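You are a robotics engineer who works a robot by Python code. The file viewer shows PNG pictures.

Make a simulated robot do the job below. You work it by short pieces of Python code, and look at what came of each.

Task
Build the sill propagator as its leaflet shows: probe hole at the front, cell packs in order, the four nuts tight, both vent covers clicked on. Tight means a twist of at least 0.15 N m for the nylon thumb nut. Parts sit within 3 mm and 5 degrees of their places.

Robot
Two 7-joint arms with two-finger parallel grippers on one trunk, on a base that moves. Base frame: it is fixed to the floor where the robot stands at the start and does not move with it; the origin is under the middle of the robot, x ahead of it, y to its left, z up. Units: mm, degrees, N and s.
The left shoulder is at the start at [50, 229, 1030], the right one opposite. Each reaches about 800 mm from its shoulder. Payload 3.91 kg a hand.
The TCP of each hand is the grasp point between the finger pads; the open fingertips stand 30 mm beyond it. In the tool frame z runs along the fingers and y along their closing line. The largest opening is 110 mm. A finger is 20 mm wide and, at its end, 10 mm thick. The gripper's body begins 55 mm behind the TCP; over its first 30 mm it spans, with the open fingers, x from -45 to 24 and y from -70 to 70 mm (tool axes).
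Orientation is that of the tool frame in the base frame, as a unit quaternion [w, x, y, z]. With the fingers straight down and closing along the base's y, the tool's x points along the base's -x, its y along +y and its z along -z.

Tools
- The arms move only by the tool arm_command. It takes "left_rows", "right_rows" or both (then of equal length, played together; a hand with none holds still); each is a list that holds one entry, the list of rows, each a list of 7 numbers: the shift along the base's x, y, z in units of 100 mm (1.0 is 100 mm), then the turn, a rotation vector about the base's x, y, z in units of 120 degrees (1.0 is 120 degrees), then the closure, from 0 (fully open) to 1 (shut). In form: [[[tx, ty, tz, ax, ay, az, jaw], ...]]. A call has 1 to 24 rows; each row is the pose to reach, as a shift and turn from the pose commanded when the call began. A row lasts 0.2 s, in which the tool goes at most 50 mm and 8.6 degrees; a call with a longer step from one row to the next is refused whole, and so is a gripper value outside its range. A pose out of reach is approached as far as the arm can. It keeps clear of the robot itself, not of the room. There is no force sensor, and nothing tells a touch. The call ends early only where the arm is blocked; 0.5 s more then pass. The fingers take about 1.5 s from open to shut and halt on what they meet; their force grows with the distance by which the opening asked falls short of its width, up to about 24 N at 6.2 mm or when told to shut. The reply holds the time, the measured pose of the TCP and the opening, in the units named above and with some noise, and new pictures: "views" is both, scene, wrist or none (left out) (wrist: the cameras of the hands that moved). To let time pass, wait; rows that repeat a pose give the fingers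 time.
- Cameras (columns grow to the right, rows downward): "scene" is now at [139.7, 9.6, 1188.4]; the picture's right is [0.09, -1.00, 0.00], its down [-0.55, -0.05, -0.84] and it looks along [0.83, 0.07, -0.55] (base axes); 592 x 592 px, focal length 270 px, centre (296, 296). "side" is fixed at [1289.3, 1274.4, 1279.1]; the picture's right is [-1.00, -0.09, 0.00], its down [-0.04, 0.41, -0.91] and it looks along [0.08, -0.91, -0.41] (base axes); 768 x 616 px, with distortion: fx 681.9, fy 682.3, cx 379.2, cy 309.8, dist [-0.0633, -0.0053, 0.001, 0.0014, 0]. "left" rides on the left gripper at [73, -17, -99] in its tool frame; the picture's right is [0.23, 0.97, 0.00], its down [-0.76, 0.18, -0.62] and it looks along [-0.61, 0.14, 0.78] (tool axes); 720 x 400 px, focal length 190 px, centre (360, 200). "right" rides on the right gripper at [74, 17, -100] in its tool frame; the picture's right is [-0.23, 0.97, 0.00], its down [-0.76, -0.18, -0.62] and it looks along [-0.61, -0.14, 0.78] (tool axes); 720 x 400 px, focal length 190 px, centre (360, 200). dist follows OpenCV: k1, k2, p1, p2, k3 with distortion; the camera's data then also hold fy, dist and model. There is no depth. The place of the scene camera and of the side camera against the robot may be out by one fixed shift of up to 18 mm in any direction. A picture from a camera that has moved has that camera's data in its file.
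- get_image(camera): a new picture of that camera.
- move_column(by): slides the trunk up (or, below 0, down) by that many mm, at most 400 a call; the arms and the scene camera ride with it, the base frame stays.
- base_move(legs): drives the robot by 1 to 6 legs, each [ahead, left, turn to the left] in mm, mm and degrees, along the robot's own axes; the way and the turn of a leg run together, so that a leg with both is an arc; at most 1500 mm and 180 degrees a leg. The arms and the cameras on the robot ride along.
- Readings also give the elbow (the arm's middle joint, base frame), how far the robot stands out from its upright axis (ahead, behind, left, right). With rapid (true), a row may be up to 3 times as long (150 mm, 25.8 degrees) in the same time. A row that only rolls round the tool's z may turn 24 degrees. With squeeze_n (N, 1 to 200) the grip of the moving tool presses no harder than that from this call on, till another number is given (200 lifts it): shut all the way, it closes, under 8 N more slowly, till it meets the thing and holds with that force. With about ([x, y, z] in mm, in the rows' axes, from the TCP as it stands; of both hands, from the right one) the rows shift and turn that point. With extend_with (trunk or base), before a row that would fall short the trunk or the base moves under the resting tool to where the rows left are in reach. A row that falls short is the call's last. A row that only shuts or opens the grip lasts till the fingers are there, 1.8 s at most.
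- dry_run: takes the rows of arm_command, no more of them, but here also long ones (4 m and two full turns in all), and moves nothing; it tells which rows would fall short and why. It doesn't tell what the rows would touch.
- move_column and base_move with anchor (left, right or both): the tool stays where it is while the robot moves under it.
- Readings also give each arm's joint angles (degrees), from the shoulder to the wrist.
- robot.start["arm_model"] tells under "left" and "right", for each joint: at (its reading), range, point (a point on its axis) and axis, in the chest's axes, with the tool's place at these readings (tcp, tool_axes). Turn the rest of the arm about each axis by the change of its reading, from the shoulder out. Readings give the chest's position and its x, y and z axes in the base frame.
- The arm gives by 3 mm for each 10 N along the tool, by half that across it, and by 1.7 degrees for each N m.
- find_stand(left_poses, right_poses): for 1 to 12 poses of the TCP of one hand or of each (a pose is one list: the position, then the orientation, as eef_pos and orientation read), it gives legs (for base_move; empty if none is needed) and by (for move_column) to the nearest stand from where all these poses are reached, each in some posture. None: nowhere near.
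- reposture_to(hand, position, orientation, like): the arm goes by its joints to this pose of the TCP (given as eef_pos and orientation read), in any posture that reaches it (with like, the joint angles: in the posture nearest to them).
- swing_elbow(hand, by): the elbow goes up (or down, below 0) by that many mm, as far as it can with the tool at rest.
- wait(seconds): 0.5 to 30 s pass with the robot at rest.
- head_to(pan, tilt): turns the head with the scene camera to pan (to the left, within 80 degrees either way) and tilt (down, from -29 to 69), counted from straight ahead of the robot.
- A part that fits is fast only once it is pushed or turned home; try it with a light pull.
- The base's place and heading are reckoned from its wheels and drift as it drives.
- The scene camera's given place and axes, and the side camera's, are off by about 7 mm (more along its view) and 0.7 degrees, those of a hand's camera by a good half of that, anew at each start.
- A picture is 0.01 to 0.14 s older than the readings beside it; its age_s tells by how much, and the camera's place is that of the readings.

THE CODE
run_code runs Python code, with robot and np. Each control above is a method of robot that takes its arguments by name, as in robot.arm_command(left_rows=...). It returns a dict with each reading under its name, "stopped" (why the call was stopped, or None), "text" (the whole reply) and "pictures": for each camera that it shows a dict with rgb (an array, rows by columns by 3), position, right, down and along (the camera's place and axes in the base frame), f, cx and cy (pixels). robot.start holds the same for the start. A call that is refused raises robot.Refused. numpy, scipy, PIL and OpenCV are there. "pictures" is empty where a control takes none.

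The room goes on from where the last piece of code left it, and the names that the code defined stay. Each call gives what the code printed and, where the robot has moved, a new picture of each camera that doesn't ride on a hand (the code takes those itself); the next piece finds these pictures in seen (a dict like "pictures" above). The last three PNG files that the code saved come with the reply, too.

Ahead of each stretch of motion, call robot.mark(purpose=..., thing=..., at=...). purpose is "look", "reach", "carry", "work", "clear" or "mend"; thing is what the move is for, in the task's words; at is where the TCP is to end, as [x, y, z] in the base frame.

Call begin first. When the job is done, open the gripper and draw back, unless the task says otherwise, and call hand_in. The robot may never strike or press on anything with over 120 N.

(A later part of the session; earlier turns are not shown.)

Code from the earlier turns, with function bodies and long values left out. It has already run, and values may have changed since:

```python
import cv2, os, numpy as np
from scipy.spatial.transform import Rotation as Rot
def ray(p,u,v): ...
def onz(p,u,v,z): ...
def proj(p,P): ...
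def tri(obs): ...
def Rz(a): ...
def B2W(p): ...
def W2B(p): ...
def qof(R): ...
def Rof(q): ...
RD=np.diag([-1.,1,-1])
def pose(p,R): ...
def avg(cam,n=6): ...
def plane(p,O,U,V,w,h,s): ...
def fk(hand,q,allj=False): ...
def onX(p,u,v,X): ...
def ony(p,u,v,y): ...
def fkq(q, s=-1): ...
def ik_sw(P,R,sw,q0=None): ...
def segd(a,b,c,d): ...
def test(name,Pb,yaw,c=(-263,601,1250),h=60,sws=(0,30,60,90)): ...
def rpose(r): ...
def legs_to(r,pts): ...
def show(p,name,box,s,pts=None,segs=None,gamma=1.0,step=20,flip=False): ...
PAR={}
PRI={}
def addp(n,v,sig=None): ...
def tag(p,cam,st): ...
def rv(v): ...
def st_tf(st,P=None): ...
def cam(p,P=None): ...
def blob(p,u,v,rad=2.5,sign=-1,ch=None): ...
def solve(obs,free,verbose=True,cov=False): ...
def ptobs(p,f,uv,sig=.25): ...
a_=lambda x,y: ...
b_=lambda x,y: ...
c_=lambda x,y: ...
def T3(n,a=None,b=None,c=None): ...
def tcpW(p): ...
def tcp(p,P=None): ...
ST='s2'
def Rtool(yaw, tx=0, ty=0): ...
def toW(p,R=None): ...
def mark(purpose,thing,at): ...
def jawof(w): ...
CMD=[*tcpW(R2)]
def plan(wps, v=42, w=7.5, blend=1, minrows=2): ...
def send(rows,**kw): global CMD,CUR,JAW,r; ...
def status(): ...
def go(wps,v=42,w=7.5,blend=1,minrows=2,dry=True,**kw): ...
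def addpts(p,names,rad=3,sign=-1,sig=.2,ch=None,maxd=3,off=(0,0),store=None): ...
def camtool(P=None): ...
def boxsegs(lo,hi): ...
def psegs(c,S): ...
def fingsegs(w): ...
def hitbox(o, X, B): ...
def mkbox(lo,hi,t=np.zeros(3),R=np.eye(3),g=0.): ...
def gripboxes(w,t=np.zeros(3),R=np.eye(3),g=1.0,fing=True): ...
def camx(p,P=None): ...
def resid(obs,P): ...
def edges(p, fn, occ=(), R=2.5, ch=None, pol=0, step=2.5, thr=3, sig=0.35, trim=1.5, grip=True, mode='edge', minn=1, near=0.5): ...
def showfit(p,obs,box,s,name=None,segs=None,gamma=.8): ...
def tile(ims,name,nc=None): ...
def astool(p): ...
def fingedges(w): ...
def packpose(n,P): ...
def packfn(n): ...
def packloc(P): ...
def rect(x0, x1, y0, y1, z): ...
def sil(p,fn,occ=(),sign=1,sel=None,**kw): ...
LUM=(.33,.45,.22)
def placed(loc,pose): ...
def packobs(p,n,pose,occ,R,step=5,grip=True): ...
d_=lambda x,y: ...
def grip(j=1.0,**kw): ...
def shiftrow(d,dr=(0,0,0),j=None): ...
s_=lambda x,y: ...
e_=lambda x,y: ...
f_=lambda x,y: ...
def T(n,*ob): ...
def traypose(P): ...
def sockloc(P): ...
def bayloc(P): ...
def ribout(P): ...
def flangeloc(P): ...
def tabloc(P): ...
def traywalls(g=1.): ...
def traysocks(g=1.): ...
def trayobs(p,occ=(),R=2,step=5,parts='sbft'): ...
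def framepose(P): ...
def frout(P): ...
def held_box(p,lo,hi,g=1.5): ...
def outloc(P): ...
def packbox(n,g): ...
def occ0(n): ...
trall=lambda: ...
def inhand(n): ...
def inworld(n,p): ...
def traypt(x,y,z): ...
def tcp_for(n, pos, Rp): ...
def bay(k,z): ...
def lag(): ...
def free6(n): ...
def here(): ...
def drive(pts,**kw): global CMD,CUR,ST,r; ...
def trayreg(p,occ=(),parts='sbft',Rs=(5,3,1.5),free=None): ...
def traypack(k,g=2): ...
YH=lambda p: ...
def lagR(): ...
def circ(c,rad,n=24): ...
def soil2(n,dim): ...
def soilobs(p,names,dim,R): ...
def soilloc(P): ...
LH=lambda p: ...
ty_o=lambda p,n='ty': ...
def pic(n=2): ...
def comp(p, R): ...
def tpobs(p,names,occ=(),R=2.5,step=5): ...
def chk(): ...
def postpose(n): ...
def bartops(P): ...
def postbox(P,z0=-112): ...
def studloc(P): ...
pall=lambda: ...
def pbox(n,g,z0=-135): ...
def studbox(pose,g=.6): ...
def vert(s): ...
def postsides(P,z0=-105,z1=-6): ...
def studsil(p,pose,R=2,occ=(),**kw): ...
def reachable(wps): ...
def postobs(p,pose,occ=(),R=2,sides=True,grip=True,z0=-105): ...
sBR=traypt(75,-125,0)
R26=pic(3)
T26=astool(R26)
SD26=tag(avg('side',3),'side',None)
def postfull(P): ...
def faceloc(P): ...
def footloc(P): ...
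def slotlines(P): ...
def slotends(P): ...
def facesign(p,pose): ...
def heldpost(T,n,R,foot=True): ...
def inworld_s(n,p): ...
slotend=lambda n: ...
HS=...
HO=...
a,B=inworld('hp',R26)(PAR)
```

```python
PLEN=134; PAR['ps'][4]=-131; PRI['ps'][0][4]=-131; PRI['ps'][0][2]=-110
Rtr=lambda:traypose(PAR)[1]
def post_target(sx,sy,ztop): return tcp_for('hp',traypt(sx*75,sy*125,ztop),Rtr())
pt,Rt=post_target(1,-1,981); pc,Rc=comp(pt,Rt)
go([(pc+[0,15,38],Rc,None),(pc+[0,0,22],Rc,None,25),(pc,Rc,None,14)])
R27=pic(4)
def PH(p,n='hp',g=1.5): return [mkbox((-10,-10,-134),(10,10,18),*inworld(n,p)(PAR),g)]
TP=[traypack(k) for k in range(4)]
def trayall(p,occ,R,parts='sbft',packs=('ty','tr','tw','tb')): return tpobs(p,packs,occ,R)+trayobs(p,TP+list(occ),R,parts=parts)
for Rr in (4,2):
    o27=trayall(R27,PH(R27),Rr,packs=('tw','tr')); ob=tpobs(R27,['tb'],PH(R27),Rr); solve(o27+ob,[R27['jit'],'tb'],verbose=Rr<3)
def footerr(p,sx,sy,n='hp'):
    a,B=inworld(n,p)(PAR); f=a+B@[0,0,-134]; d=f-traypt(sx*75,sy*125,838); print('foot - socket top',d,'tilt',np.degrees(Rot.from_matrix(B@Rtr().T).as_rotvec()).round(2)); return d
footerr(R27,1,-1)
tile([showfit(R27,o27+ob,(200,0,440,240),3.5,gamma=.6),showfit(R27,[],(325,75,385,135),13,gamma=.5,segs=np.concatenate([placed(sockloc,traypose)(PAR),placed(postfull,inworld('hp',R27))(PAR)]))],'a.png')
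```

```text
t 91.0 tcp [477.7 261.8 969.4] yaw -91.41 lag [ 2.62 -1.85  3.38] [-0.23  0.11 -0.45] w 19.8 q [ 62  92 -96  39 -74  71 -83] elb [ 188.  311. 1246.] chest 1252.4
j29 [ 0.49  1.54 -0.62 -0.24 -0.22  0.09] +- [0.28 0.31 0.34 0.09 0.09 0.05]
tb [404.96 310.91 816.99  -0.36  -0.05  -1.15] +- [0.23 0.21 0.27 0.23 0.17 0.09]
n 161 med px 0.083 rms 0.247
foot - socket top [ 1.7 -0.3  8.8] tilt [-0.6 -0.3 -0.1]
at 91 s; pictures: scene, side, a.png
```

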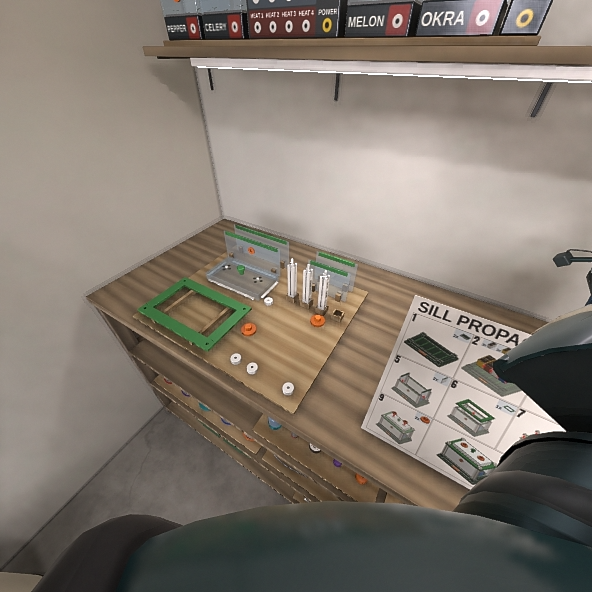

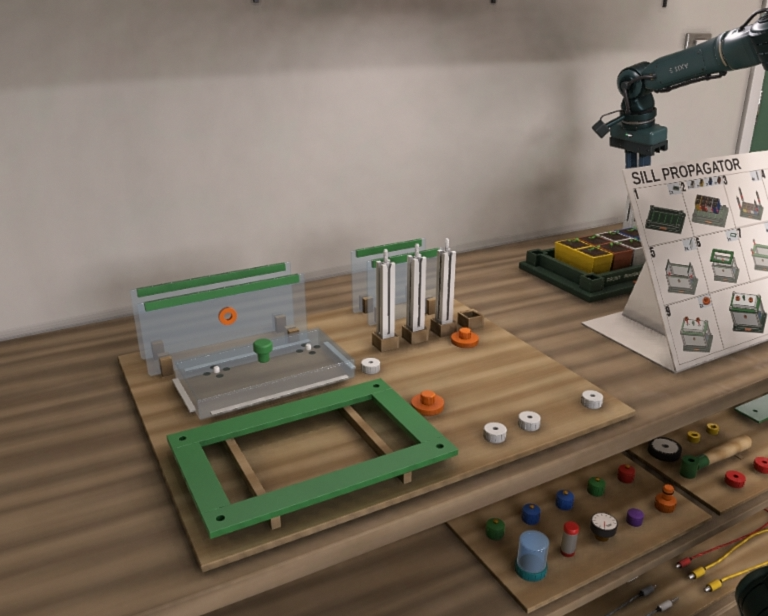

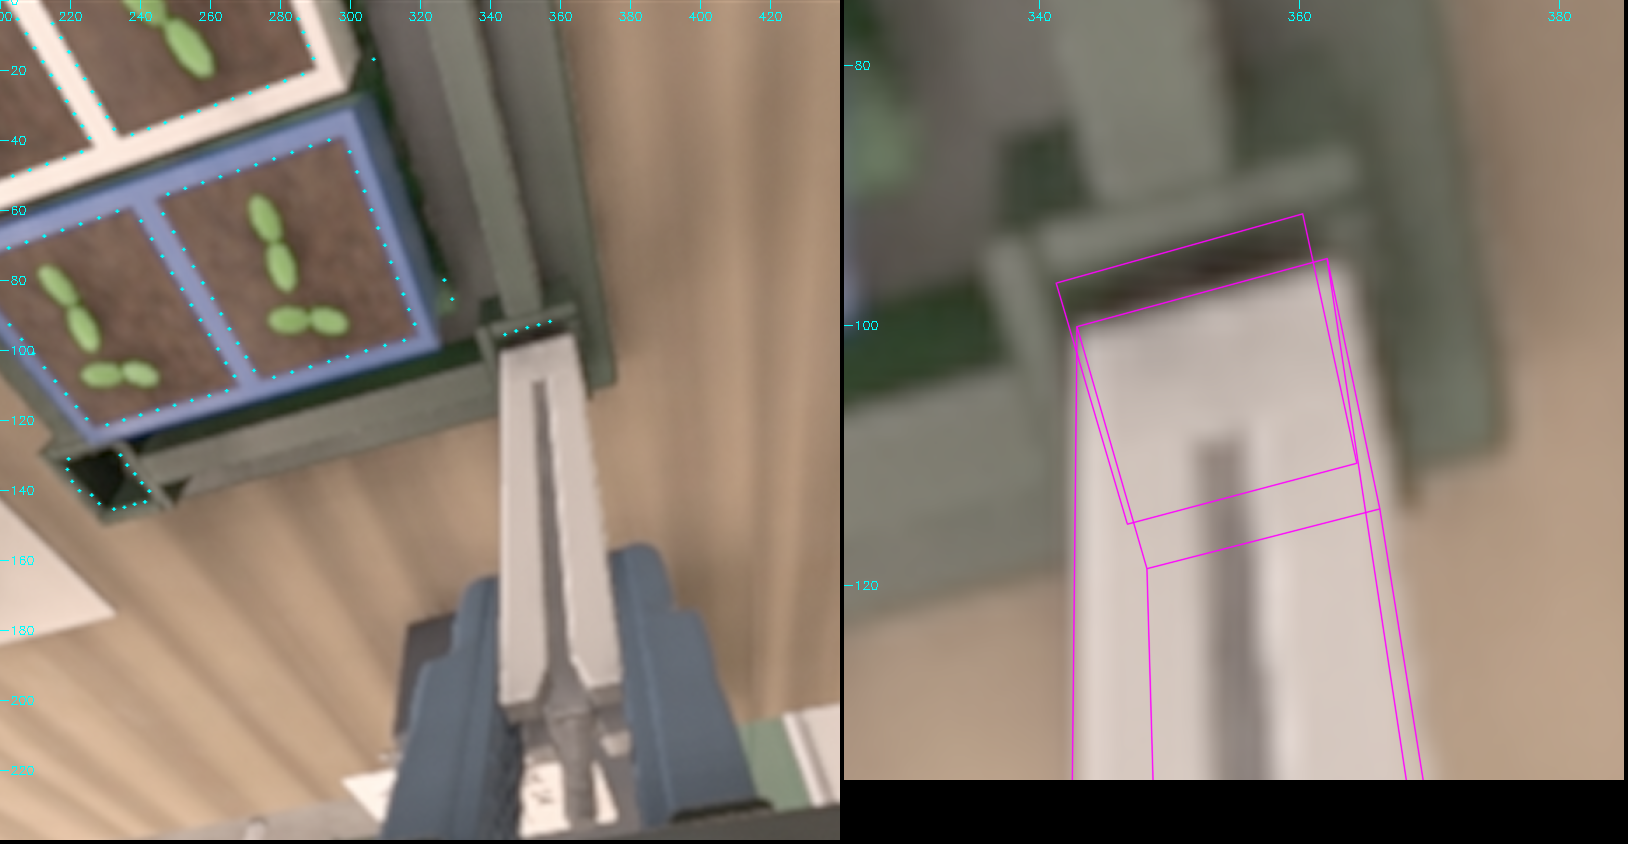

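```python
pt,Rt=post_target(1,-1,966); pt[0]-=.4; pc,Rc=comp(pt,Rt)
go([(pc+[0,0,11],Rc,None,3),(pc,Rc,None,5)])
def postcheck(sx,sy,packs,n=2,img=True):
    p=pic(n); T=astool(p)
    for Rr in (4,2):
        o=trayall(p,PH(p)+OCC,Rr,packs=packs); solve(o,[p['jit']],verbose=False)
    old=PAR['hp'].copy()
    HO=heldpost(T,'hp',2.5,foot=False); PRI['hp']=(old.copy(),np.array([1,.2,2,1.5,1.5,.3])); solve(HO,['hp'],verbose=False)
    print('jit',PAR[p['jit']],'hp change',(PAR['hp']-old).round(2)); d=footerr(p,sx,sy)
    if img: showfit(p,HO,(315,65,405,235),4,'a.png',gamma=.6,segs=np.concatenate([placed(sockloc,traypose)(PAR),placed(postfull,inworld('hp',p))(PAR)]))
    return p,d
OCC=[]
p,d=postcheck(1,-1,('tw','tr','tb'))
```

```text
t 92.6 tcp [477.  262.  953.1] yaw -90.91 lag [ 3.25 -0.73  1.85] [-0.17  0.08 -0.1 ] w 19.8 q [ 60  91 -99  36 -68  68 -85] elb [ 194.  321. 1240.] chest 1252.4
jit [ 0.1  0.6 -0.3 -0.2 -0.1  0.1] hp change [ 0.3  0.1 -0.5 -0.2 -0.  -0.1]
foot - socket top [-0.4  0.5 -6.8] tilt [-0.1  0.2  0.2]
at 93 s; pictures: scene, side, a.png
```

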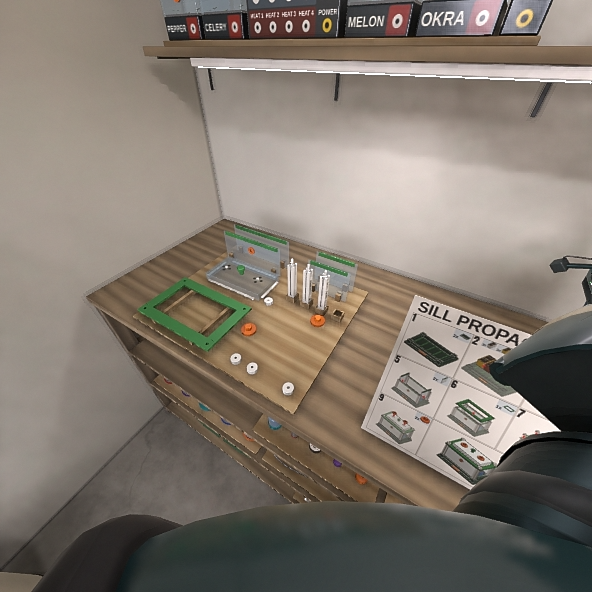

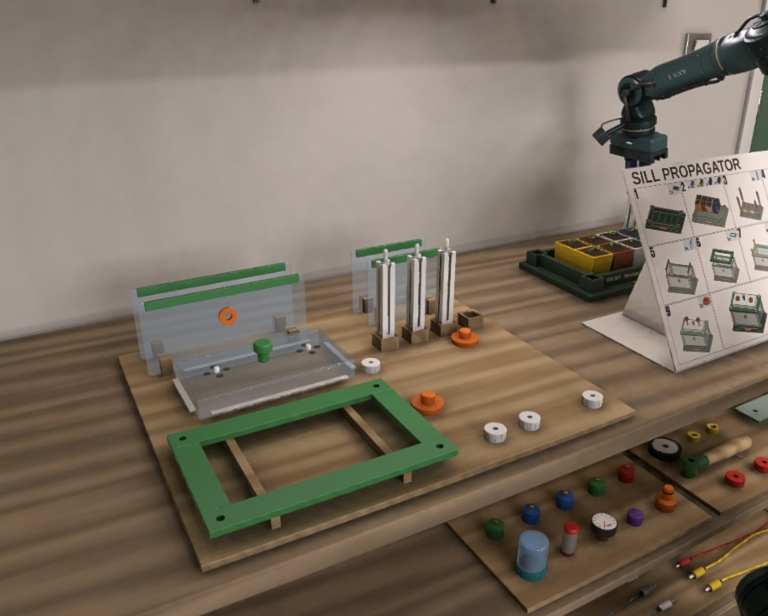

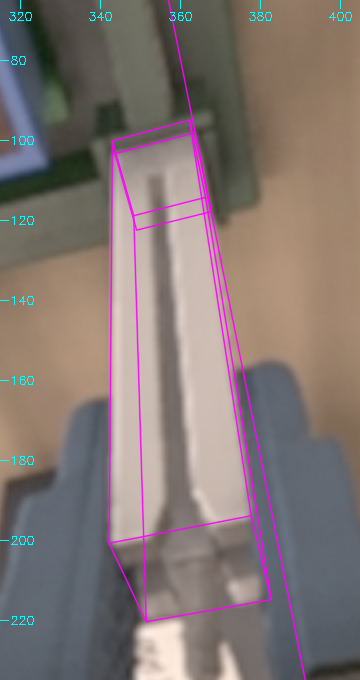

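```python
mark('work','corner post',sBR+[0,0,936])
pt,Rt=post_target(1,-1,943); pc,Rc=comp(pt,Rt)
go([(pc,Rc,None,5)])
p,d=postcheck(1,-1,('tw','tr','tb'))
```

```text
t 94.2 tcp [476.3 261.3 940.1] yaw -91.23 lag [ 2.44 -0.87 11.1 ] [-0.13 -0.08 -0.23] w 19.8 q [  57   88 -101   34  -63   66  -86] elb [ 195.  327. 1232.] chest 1251.1
jit [-0.   1.6 -1.  -0.3 -0.2  0. ] hp change [-0.2 -0.1  0.6  1.2  0.7  0.1]
foot - socket top [  0.2   3.2 -21. ] tilt [ 1.1 -0.6  0. ]
at 94 s; pictures: scene, side, a.png
```

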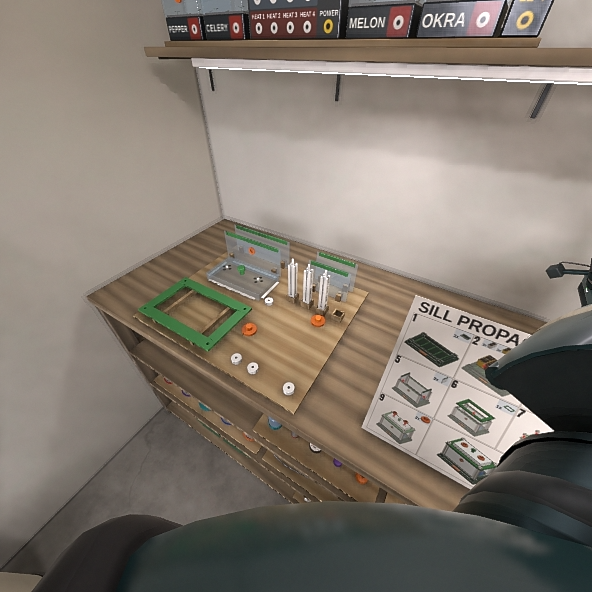

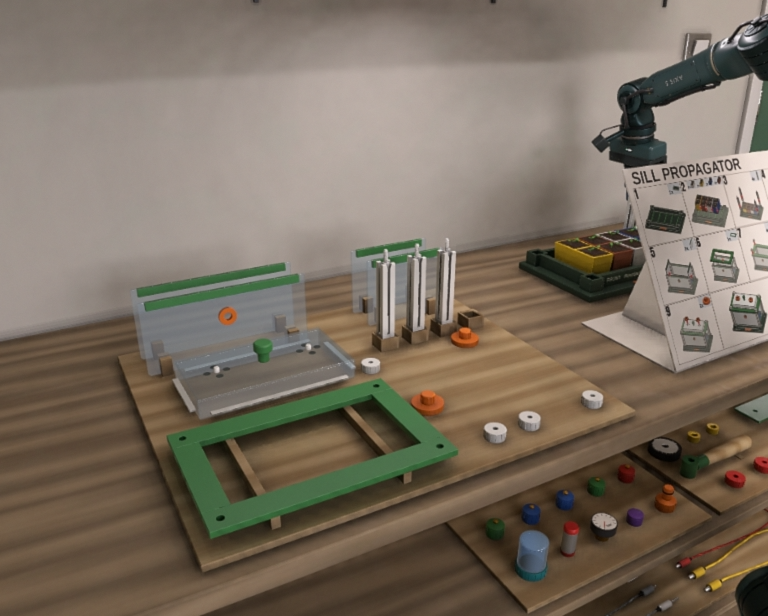

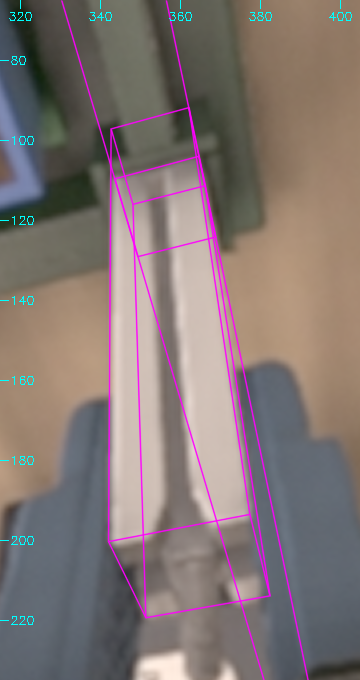

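```python
P0=p
send([shiftrow((0,0,5)),shiftrow((0,0,9))])
send([shiftrow((0,0,0)),shiftrow((0,0,0)),shiftrow((0,0,2.5)),shiftrow((0,0,5)),shiftrow((0,0,7))],squeeze_n=4)
P1=pic(2)
for Rr in (4,2):
    o=trayall(P1,PH(P1),Rr,packs=('tw','tr','tb')); solve(o,[P1['jit']],verbose=False)
print(tcp(P0)[0],tcp(P1)[0])
tile([show(q,None,(315,80,405,240),5,gamma=.6) for q in (P0,P1)],'a.png')
```

```text
t 94.9 tcp [476.8 261.8 940.4] yaw -91.19 lag [ 2.94 -0.4   2.36] [ 0.01 -0.17 -0.19] w 19.8 q [  57   90 -101   36  -65   66  -85] elb [ 194.  322. 1235.] chest 1251.9
t 96.1 tcp [474.5 261.1 946. ] yaw -91.12 lag [ 0.7  -1.07  1.01] [-0.13 -0.08 -0.11] w 20.1 q [  58   91 -100   37  -67   66  -85] elb [ 192.  318. 1240.] chest 1252.1
[476.2 262.9 939.1] [475.4 262.4 945.2]
at 96 s; pictures: scene, side, a.png
```

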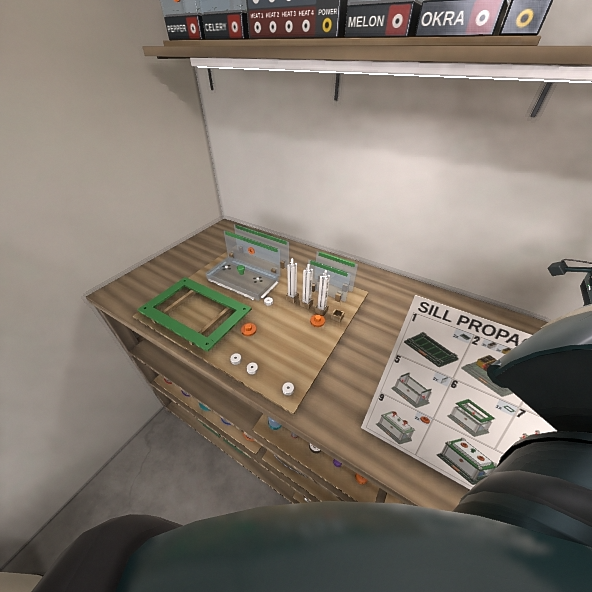

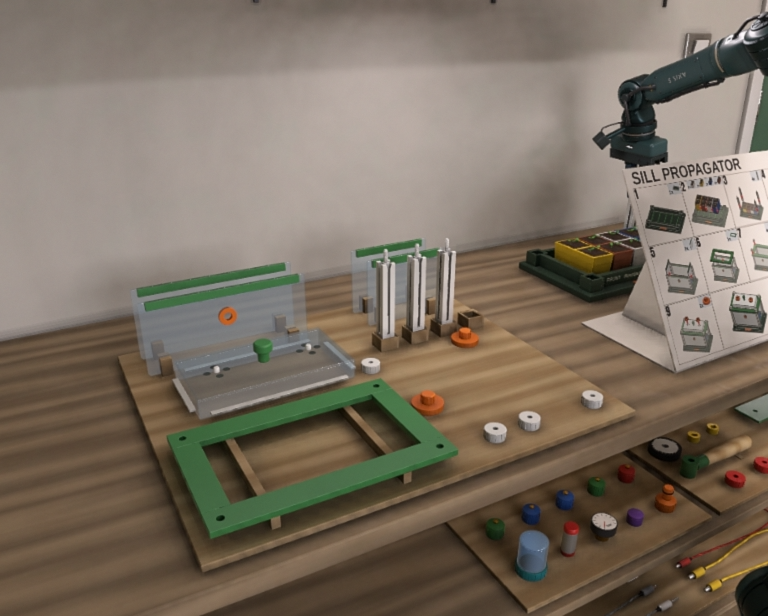

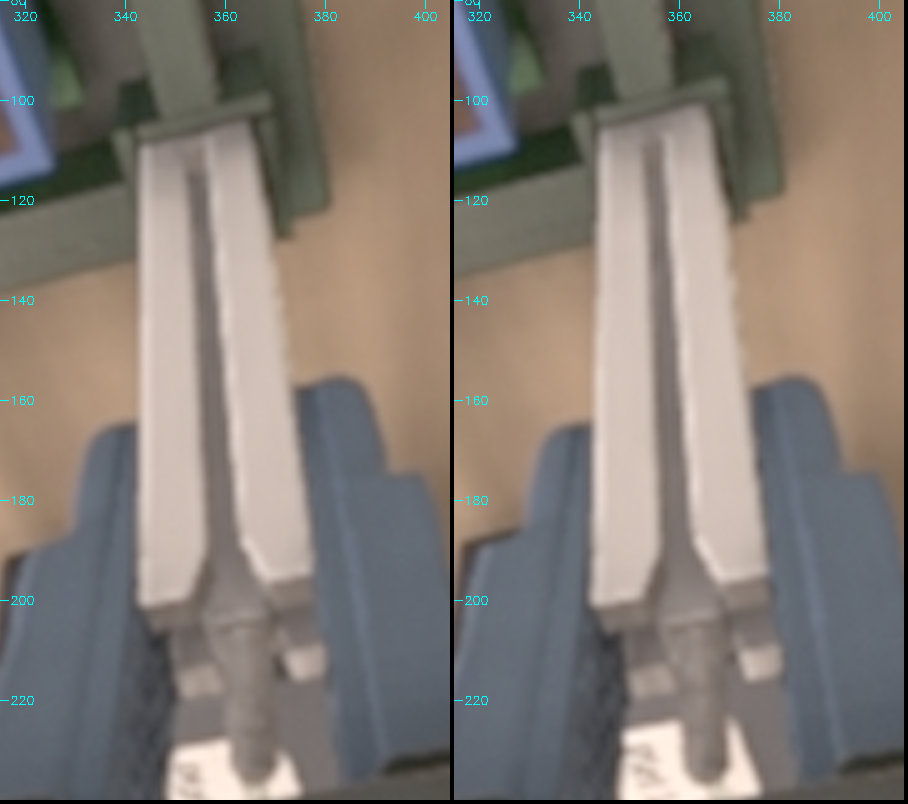

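```python
CUR=P1
send([shiftrow((0,0,0)),shiftrow((0,0,0))],squeeze_n=200)
CUR=P1
pt=np.array([476.4,262.6,924.]); pc,Rc=comp(pt,Rt)
go([(pc,Rc,None,5)])
def posttop(p,packs=('tw','tr','tb')):
    for Rr in (4,2):
        o=trayall(p,PH(p)+OCC,Rr,packs=packs); solve(o,[p['jit']],verbose=False)
    T=astool(p); sg=facesign(T,inhand('hp'))
    addp('hq',PAR['hp'].copy(),[.01,.3,5,.01,.01,.01])
    for Rr in (6,2):
        o=edges(T,placed(lambda P:faceloc(P)[[5,6]],inhand('hq')),R=Rr,ch=LUM,pol=sg,step=1.5,thr=6,grip=False,near=.2,trim=1.2); solve(o,['hq'],verbose=False)
    print('tcp',tcp(p)[0],'post top',inworld('hq',p)(PAR)[0],'in hand z',PAR['hq'][2].round(2))
PAR['hp'][:]=(-1.3,.45,-12.2,8.6,9.3,89.8)
P2=pic(2)
for q in (P0,P1,P2): posttop(q)
tile([show(q,None,(315,80,405,240),5,gamma=.6) for q in (P0,P2)],'a.png')
```

```text
t 96.7 tcp [475.6 262.  947. ] yaw -90.99 lag [ 1.82 -0.13  1.97] [-0.18  0.2   0.02] w 19.6 q [  58   90 -100   37  -67   67  -85] elb [ 193.  319. 1240.] chest 1252.1
t 98.2 tcp [476.7 259.6 940. ] yaw -91.53 lag [ 1.92 -2.74 16.16] [ 0.34 -0.1  -0.56] w 19.7 q [  55   87 -101   31  -60   66  -89] elb [ 203.  335. 1226.] chest 1253.3
tcp [476.2 262.9 939.1] post top [476.5 264.  951.2] in hand z -12.12
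tcp [475.4 262.4 945.2] post top [475.7 263.5 957.4] in hand z -12.17
tcp [476.4 261.2 938.9] post top [476.7 262.3 951.5] in hand z -12.57
at 98 s; pictures: scene, side, a.png
```

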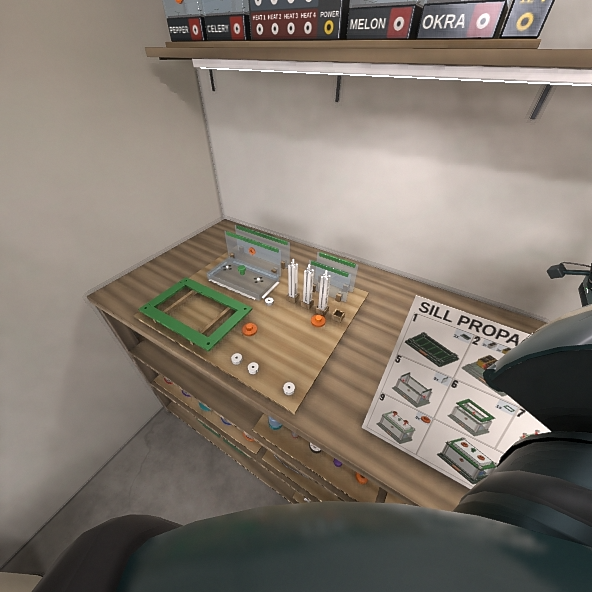

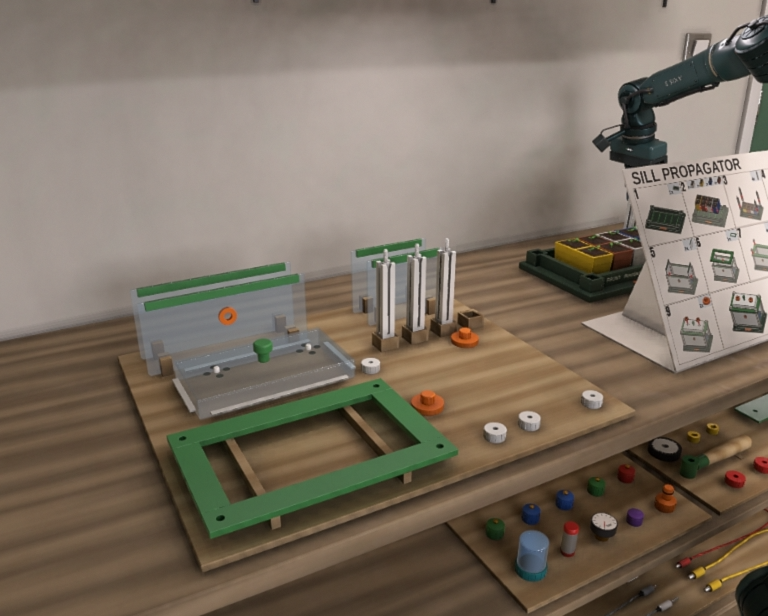

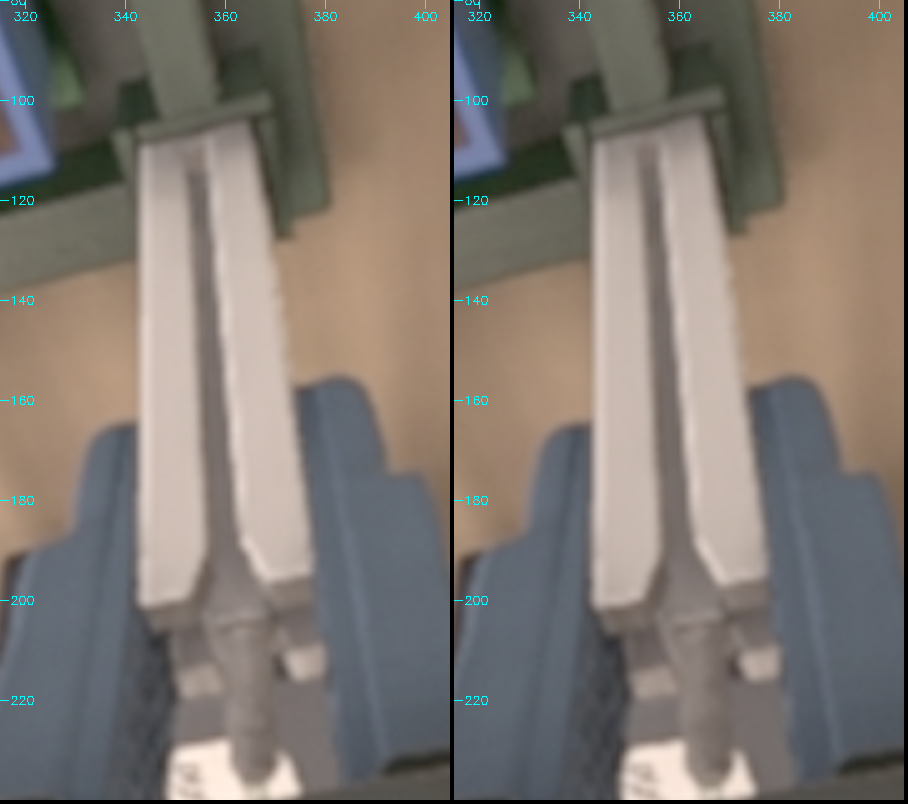

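```python
send([shiftrow((0,0,7)),shiftrow((0,0,14))])
send([shiftrow((0,0,0)),shiftrow((0,0,0)),shiftrow((0,0,2.5)),shiftrow((0,0,5))],squeeze_n=3)
P3=pic(2); posttop(P3)
```

```text
t 99.4 tcp [477.  260.4 939.5] yaw -91.25 lag [ 2.22 -1.92  1.65] [-0.32  0.04 -0.28] w 19.6 q [  57   89 -100   34  -64   67  -86] elb [ 199.  323. 1233.] chest 1252.5
t 101.2 tcp [477.  261.6 943.9] yaw -91.23 lag [ 2.21 -0.8   1.03] [ 0.27  0.43 -0.25] w 19.6 q [  57   89 -100   33  -64   68  -87] elb [ 197.  325. 1235.] chest 1252.5
tcp [477.7 262.4 943. ] post top [478.2 263.4 955.3] in hand z -12.26
at 101 s; pictures: scene, side
```

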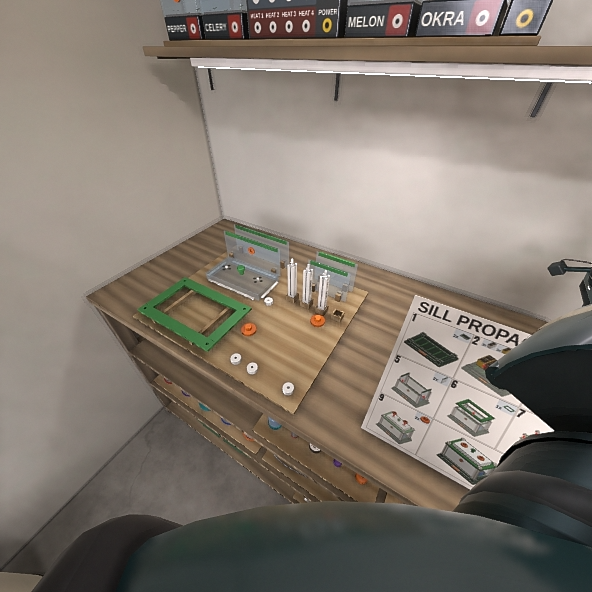

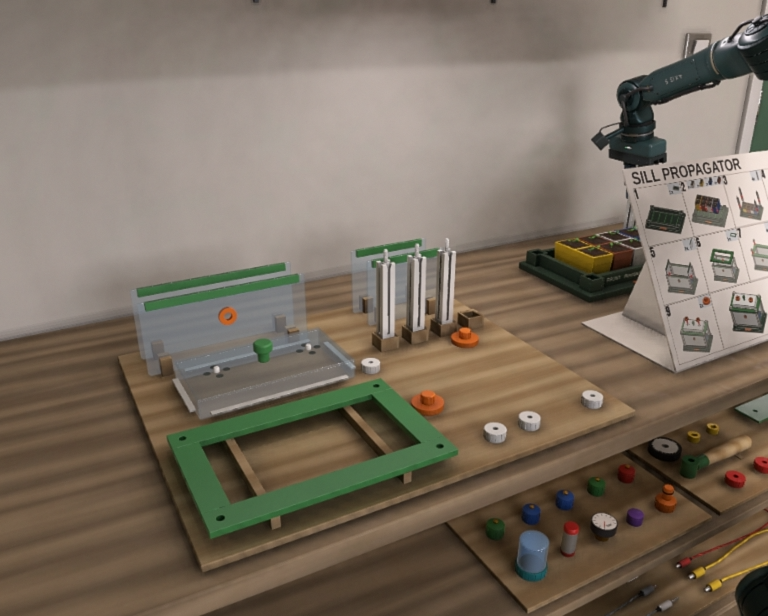

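```python
send([shiftrow((0,0,-3)),shiftrow((0,0,-6))],squeeze_n=200)
mark('clear','corner post',sBR+[0,0,1020])
grip(jawof(42))
A,b=st_tf(ST); tc=A@CMD[0]+b; Rc=A@CMD[1]
go([(tc+[0,3,25],Rc,None,20),(tc+[0,12,75],Rc,None,30),((440,400,1035),Rtool(-91,-6),None)],v=44)
R28=pic(3)
addp('qBR',[*traypt(75,-125,951),0,0,PAR['tray'][2]],[3,3,3,2,2,2])
pp=np.array([*PAR['p3'][:2],932.]); Rp=Rtool(-90.7,0); mark('reach','corner post',pp)
off=np.array([2.8,-1,1.5])
go([(pp-off+[10,-60,85],Rp,None),(pp-off+[0,0,68],Rp,None),(pp-off+[0,0,40],Rp,None,20)],v=46)
R29=pic(2)
for Rr in (4,1.5):
    o=postobs(R29,postpose('p3'),[pbox('p2',1)],Rr)+postobs(R29,postpose('p2'),[],Rr); solve(o,[R29['jit']],verbose=Rr<2)
print(tcp(R29)[0]-pp)
for Rr in (4,2):
    o=trayall(R28,[],Rr); solve(o,[R28['jit']],verbose=Rr<3)
tile([showfit(R29,[],(280,0,440,230),3.5,segs=np.concatenate([placed(f,postpose(n))(PAR) for n in ('p2','p3') for f in (bartops,postbox)])),showfit(R28,[],(250,40,440,250),4,gamma=.7,segs=placed(postfull,free6('qBR'))(PAR))],'a.png')
```

```text
t 101.9 tcp [477.6 261.4 938.7] yaw -91.34 lag [ 2.79 -1.    1.88] [-0.08  0.13 -0.36] w 19.7 q [  56   88 -100   34  -64   66  -87] elb [ 199.  329. 1234.] chest 1252.6
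t 102.7 tcp [478.  261.3 936.8] yaw -91.2 lag [ 3.2  -1.06  0.  ] [-0.33  0.49 -0.22] w 41.5 q [  56   88 -100   32  -63   67  -87] elb [ 197.  330. 1230.] chest 1252.5
t 104.6 tcp [ 441.3  400.2 1036.5] yaw -91.11 lag [1.28 0.24 1.47] [-0.12  0.29 -0.12] w 41.5 q [ 66  99 -77  69 -88  85 -58] elb [ 176.  289. 1268.] chest 1252.5
t 107.7 tcp [328.5 839.9 973.3] yaw -90.86 lag [3.61 0.03 2.76] [-0.25  0.44 -0.16] w 41.5 q [  74   42  -76   52 -101   86  -20] elb [ 203.  566. 1194.] chest 1254.2
j36 [ 0.24  1.47  0.58 -0.05 -0.12 -0.02] +- [0.21 0.24 0.23 0.11 0.09 0.07]
n 102 med px 0.268 rms 0.357
[ 1.1  2.5 41.8]
j35 [-0.18 -0.04  1.3   0.11 -0.15  0.13] +- [0.28 0.33 0.18 0.07 0.06 0.03]
n 295 med px 0.246 rms 0.568
at 108 s; pictures: scene, side, a.png
```

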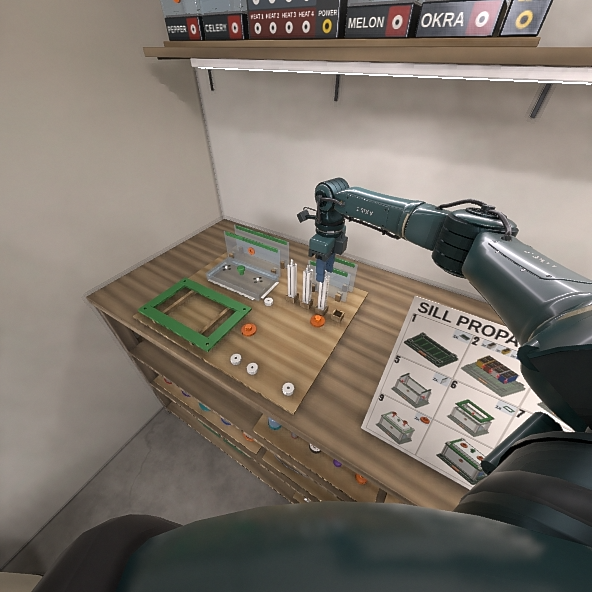

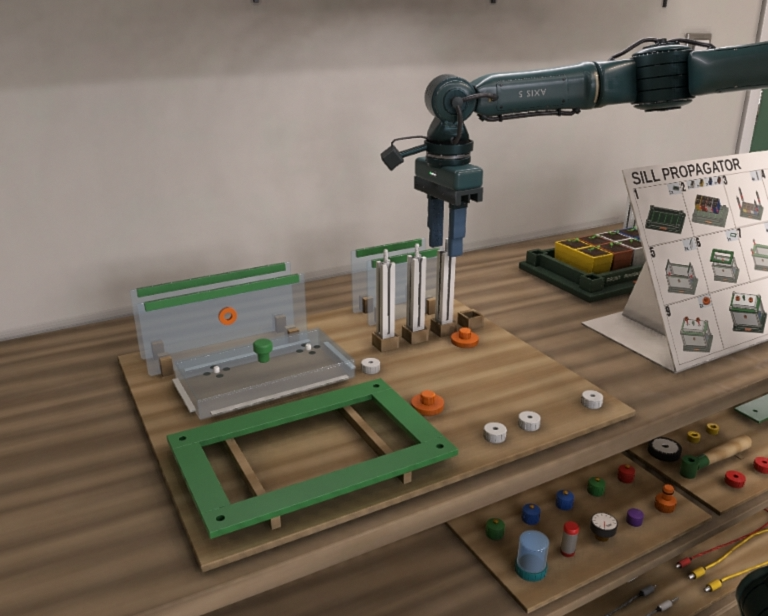

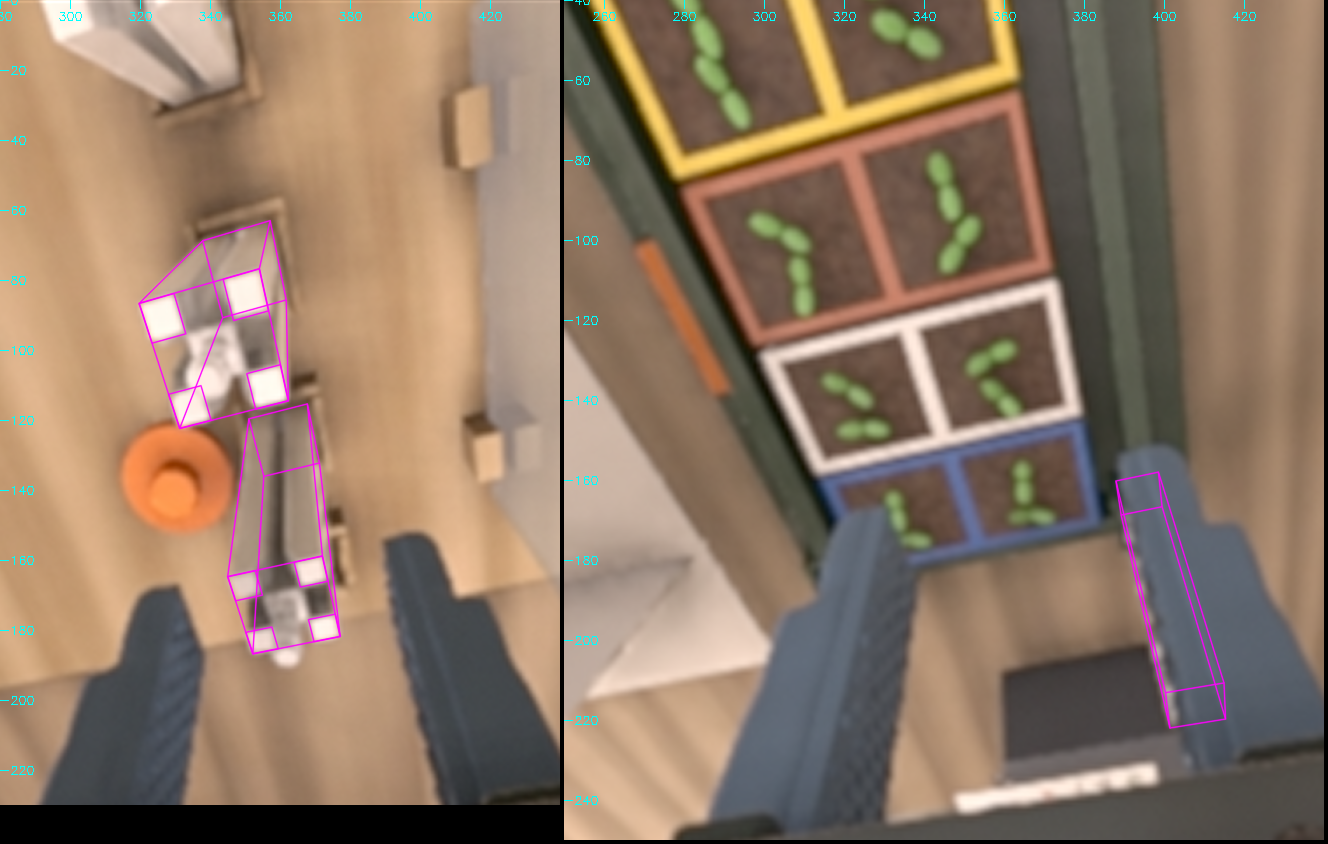

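```python
def pickpost(n,pp,Rp):
    pc,Rc=comp(pp,Rp)
    go([(pc+[0,0,14],Rc,None,20),(pc,Rc,None,10)]); grip()
    tg,Rg=tcp(CUR); a,B=postpose(n)(PAR); h=Rg.T@(a-tg); h[1]=.3
    addp('hp',[*h,*np.degrees(Rot.from_matrix(RD.T@Rg.T@B).as_rotvec())],[2,.3,1.2,1.5,1.5,.3]); PAR['hp'][5]=PRI['hp'][0][5]=89.9; print(PAR['hp'])
    return pc,Rc
def fitheld(p):
    T=astool(p)
    for Rr in (5,2.5,1.5):
        HO=heldpost(T,'hp',Rr)
        if Rr==5:
            for o in HO: o['sig']=1.
        solve(HO,['hp'],verbose=Rr<2)
    return T,HO
def hoverview(p,HO,name='a.png'):
    c=camx(p); f=proj(c,(lambda a,B:a+B@[0,0,-134])(*inworld('hp',p)(PAR)))[0].astype(int)
    tile([showfit(HO[0]['p'],HO,(320,85,410,240),5,gamma=.7),showfit(p,[],(f[0]-30,f[1]-35,f[0]+30,f[1]+25),12,gamma=.5,segs=np.concatenate([placed(sockloc,traypose)(PAR),placed(postfull,inworld('hp',p))(PAR)]))],name)
pc,Rc=pickpost('p3',pp,Rp)
sFR=traypt(-75,-125,0); mark('carry','corner post',sFR+[0,0,939])
pt,Rt=post_target(-1,-1,984); off=np.array([3,-.5,2])
go([(pc+[0,0,30],Rc,None,16),(pc+[3,-15,80],Rc,None),((355,600,1030),Rp,None),(pt+[15,50,50],Rt,None),(pt-off+[0,0,25],Rt,None,30),(pt-off,Rt,None,14)],v=48)
R30=pic(3); T30,HO=fitheld(R30)
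for Rr in (4,2):
    o=trayall(R30,PH(R30),Rr,packs=('tw','tr','tb')); solve(o,[R30['jit']],verbose=Rr<3)
footerr(R30,-1,-1); hoverview(R30,HO)
```

```text
t 108.9 tcp [327.  836.  931.5] yaw -90.44 lag [ 3.09 -1.34  2.84] [-0.22  0.32  0.09] w 41.5 q [  70   41  -77   50 -101   80  -21] elb [ 200.  571. 1172.] chest 1254.2
t 109.7 tcp [326.9 835.9 931.6] yaw -90.44 lag [ 3.06 -1.42  2.93] [-0.22  0.3   0.08] w 19.5 q [  70   41  -77   50 -101   80  -21] elb [ 200.  571. 1172.] chest 1254.2
[  2.9   0.3 -11.8  -0.1  -0.1  89.9]
t 113.9 tcp [326.4 263.7 971.4] yaw -91.12 lag [ 2.15 -0.31  1.18] [-0.12  0.55 -0.08] w 19.5 q [  74  126 -104   89  -79   63  -69] elb [  68.  194. 1294.] chest 1254.4
hp [  2.89   0.24 -13.36  -0.03   0.01  89.82] +- [0.39 0.15 0.58 0.15 0.09 0.27]
n 64 med px 0.105 rms 0.174
j37 [ 1.56  1.04 -0.04 -0.15  0.16  0.14] +- [0.24 0.27 0.14 0.07 0.06 0.04]
n 178 med px 0.188 rms 0.643
foot - socket top [-0.9  0.8 12.7] tilt [-0.2  0.7 -0. ]
at 114 s; pictures: scene, side, a.png
```

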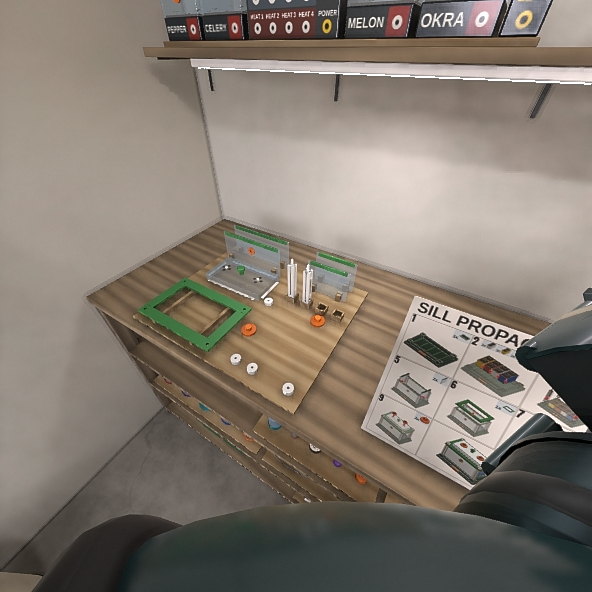

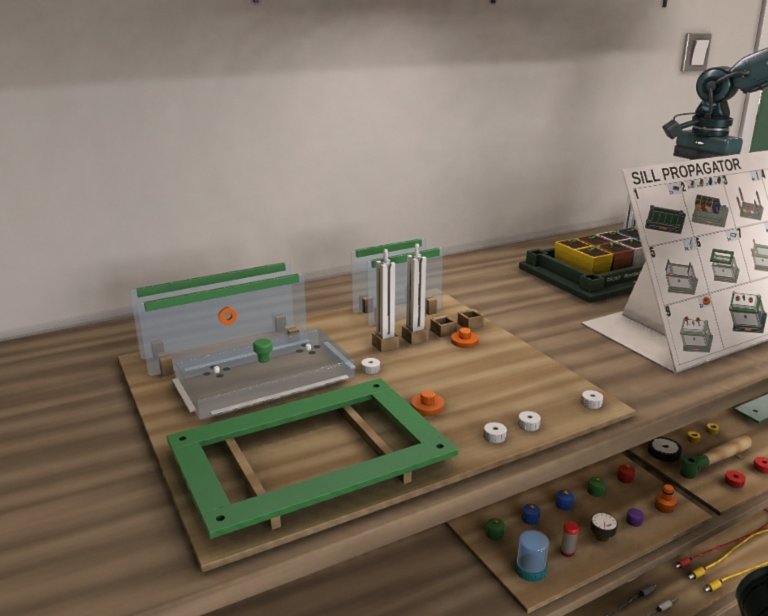

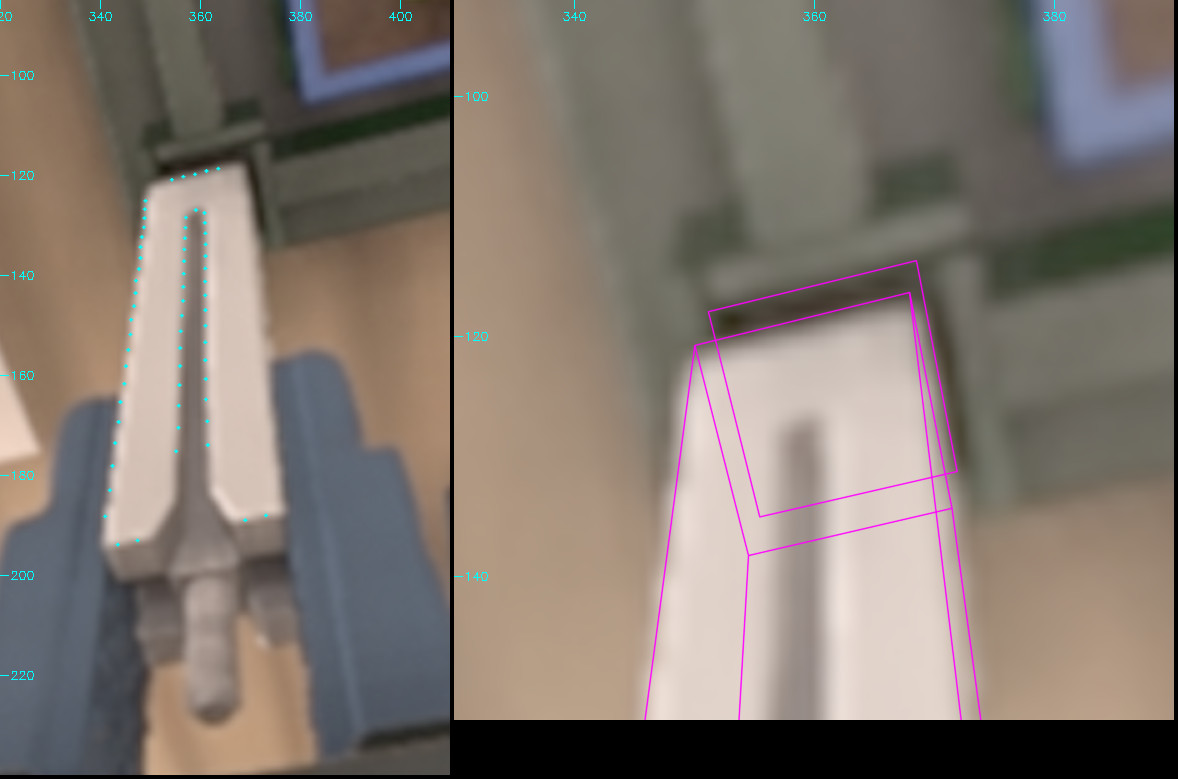

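```python
def seatpost(sx,sy,packs):
    pt,Rt=post_target(sx,sy,948); pc,Rc=comp(pt,Rt)
    go([(pc+[0,0,29],Rc,None,4),(pc+[0,0,15],Rc,None,5),(pc,Rc,None,7)])
    p=pic(2); posttop(p,packs); print('socket',traypt(sx*75,sy*125,951)); show(p,'a.png',(315,90,405,240),4,gamma=.6); return p
P4=seatpost(-1,-1,('tw','tr','tb'))
```

```text
t 115.8 tcp [325.4 263.8 938.8] yaw -91.2 lag [1.8  1.08 5.33] [ 0.18  0.12 -0.17] w 19.5 q [  76  124 -110   88  -79   58  -70] elb [  72.  197. 1284.] chest 1250.1
tcp [327.1 264.3 939. ] post top [327.3 267.1 952.4] in hand z -13.38
socket [327.6 266.4 951. ]
at 116 s; pictures: scene, side, a.png
```

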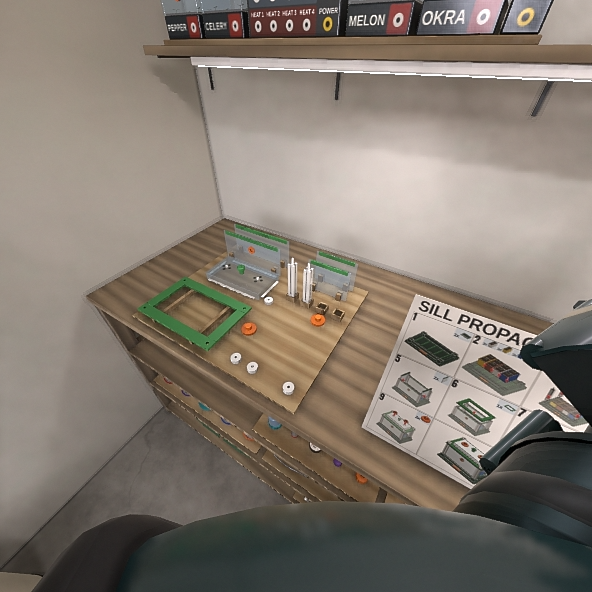

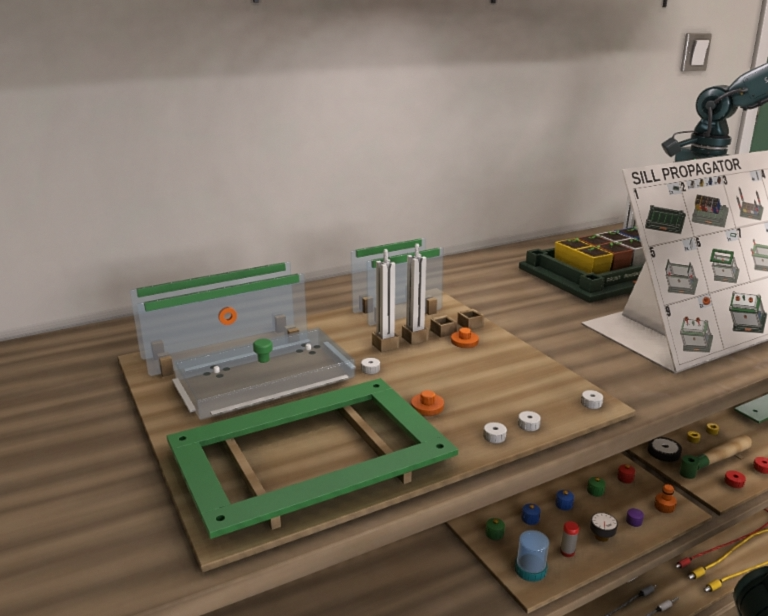

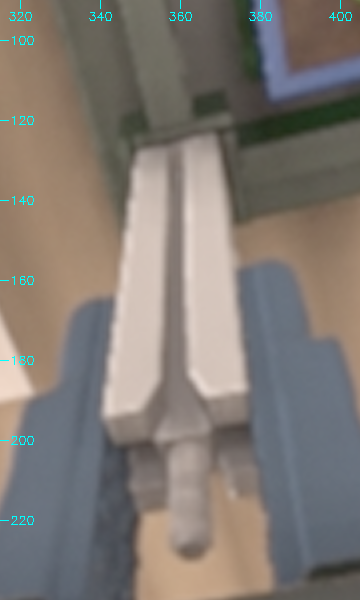

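```python
def cmdB():
    A,b=st_tf(ST); return A@CMD[0]+b,A@CMD[1]
mark('clear','corner post',sFR+[0,0,1020])
send([shiftrow((0,0,2.5)),shiftrow((0,0,2.5),j=jawof(42))])
tc,Rc=cmdB()
go([(tc+[0,0,25],Rc,None,20),(tc+[0,3,75],Rc,None,30),((355,440,1035),Rp,None)],v=44)
pp=np.array([*PAR['p2'][:2],932.]); mark('reach','corner post',pp)
R31=drive([(-302,690,None)])
for Rr in (6,3,2):
    o31=trayall(R31,[],Rr,packs=('ty','tr')); solve(o31,[ST],verbose=Rr<3)
off=np.array([2.8,-1,1.5])
go([(pp-off+[10,-60,85],Rp,None),(pp-off+[0,0,68],Rp,None),(pp-off+[0,0,40],Rp,None,20)],v=46)
R32=pic(2)
for Rr in (6,3,1.5):
    o=postobs(R32,postpose('p2'),[pbox('p1',1)],Rr)+postobs(R32,postpose('p1'),[],Rr); solve(o+o31,[ST,R32['jit'],R31['jit']],verbose=Rr<2)
print(tcp(R32)[0]-pp,here())
tile([showfit(R32,o,(280,0,440,230),3.5,segs=np.concatenate([placed(f,postpose(n))(PAR) for n in ('p2','p1') for f in (bartops,postbox)])),showfit(R31,o31,(300,60,480,250),4,gamma=.7)],'a.png')
```

```text
t 116.6 tcp [326.3 261.5 938.3] yaw -91.25 lag [ 2.63 -1.22  2.28] [-0.06  0.6  -0.23] w 41.5 q [  75  124 -110   87  -79   58  -70] elb [  73.  195. 1281.] chest 1249.4
t 118.8 tcp [ 356.5  441.2 1036.9] yaw -90.72 lag [1.46 1.19 1.92] [-0.2   0.19 -0.02] w 41.5 q [ 69 110 -82  96 -84  78 -43] elb [ 140.  244. 1291.] chest 1253.7
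legs [[138.1, 75.4, 0.0]] here [-301.2  690.2   60.4]
t 120.5 tcp [ 359.   602.7 1036.2] yaw -90.48 lag [1.45 1.2  1.92] [-0.2   0.19 -0.02] w 41.5 q [ 69 110 -82  96 -84  78 -43] elb [ 141.  403. 1288.] chest 1254.9
s4 [-1.62  2.88 -0.07] +- [0.36 1.05 0.08]
n 94 med px 0.249 rms 0.505
t 123.3 tcp [326.  888.6 972.7] yaw -90.44 lag [ 0.44 -3.17  2.19] [-0.1   0.21  0.26] w 41.5 q [ 68  65 -76  80 -98  83 -15] elb [ 228.  608. 1202.] chest 1257.9
s4 [-1.96  2.39  0.05] +- [0.94 1.55 0.11]
j40 [ 0.25  0.49  1.48 -0.1  -0.02  0.12] +- [0.96 0.9  0.23 0.11 0.09 0.11]
j39 [-0.25 -0.49  2.08  0.07 -0.05 -0.1 ] +- [0.96 0.91 0.52 0.11 0.1  0.12]
n 195 med px 0.166 rms 0.462
[-2.9 -0.8 42.2] (np.float64(-301.741790432314), np.float64(690.3256827041267), 60.52978377765063)
at 123 s; pictures: scene, side, a.png
```

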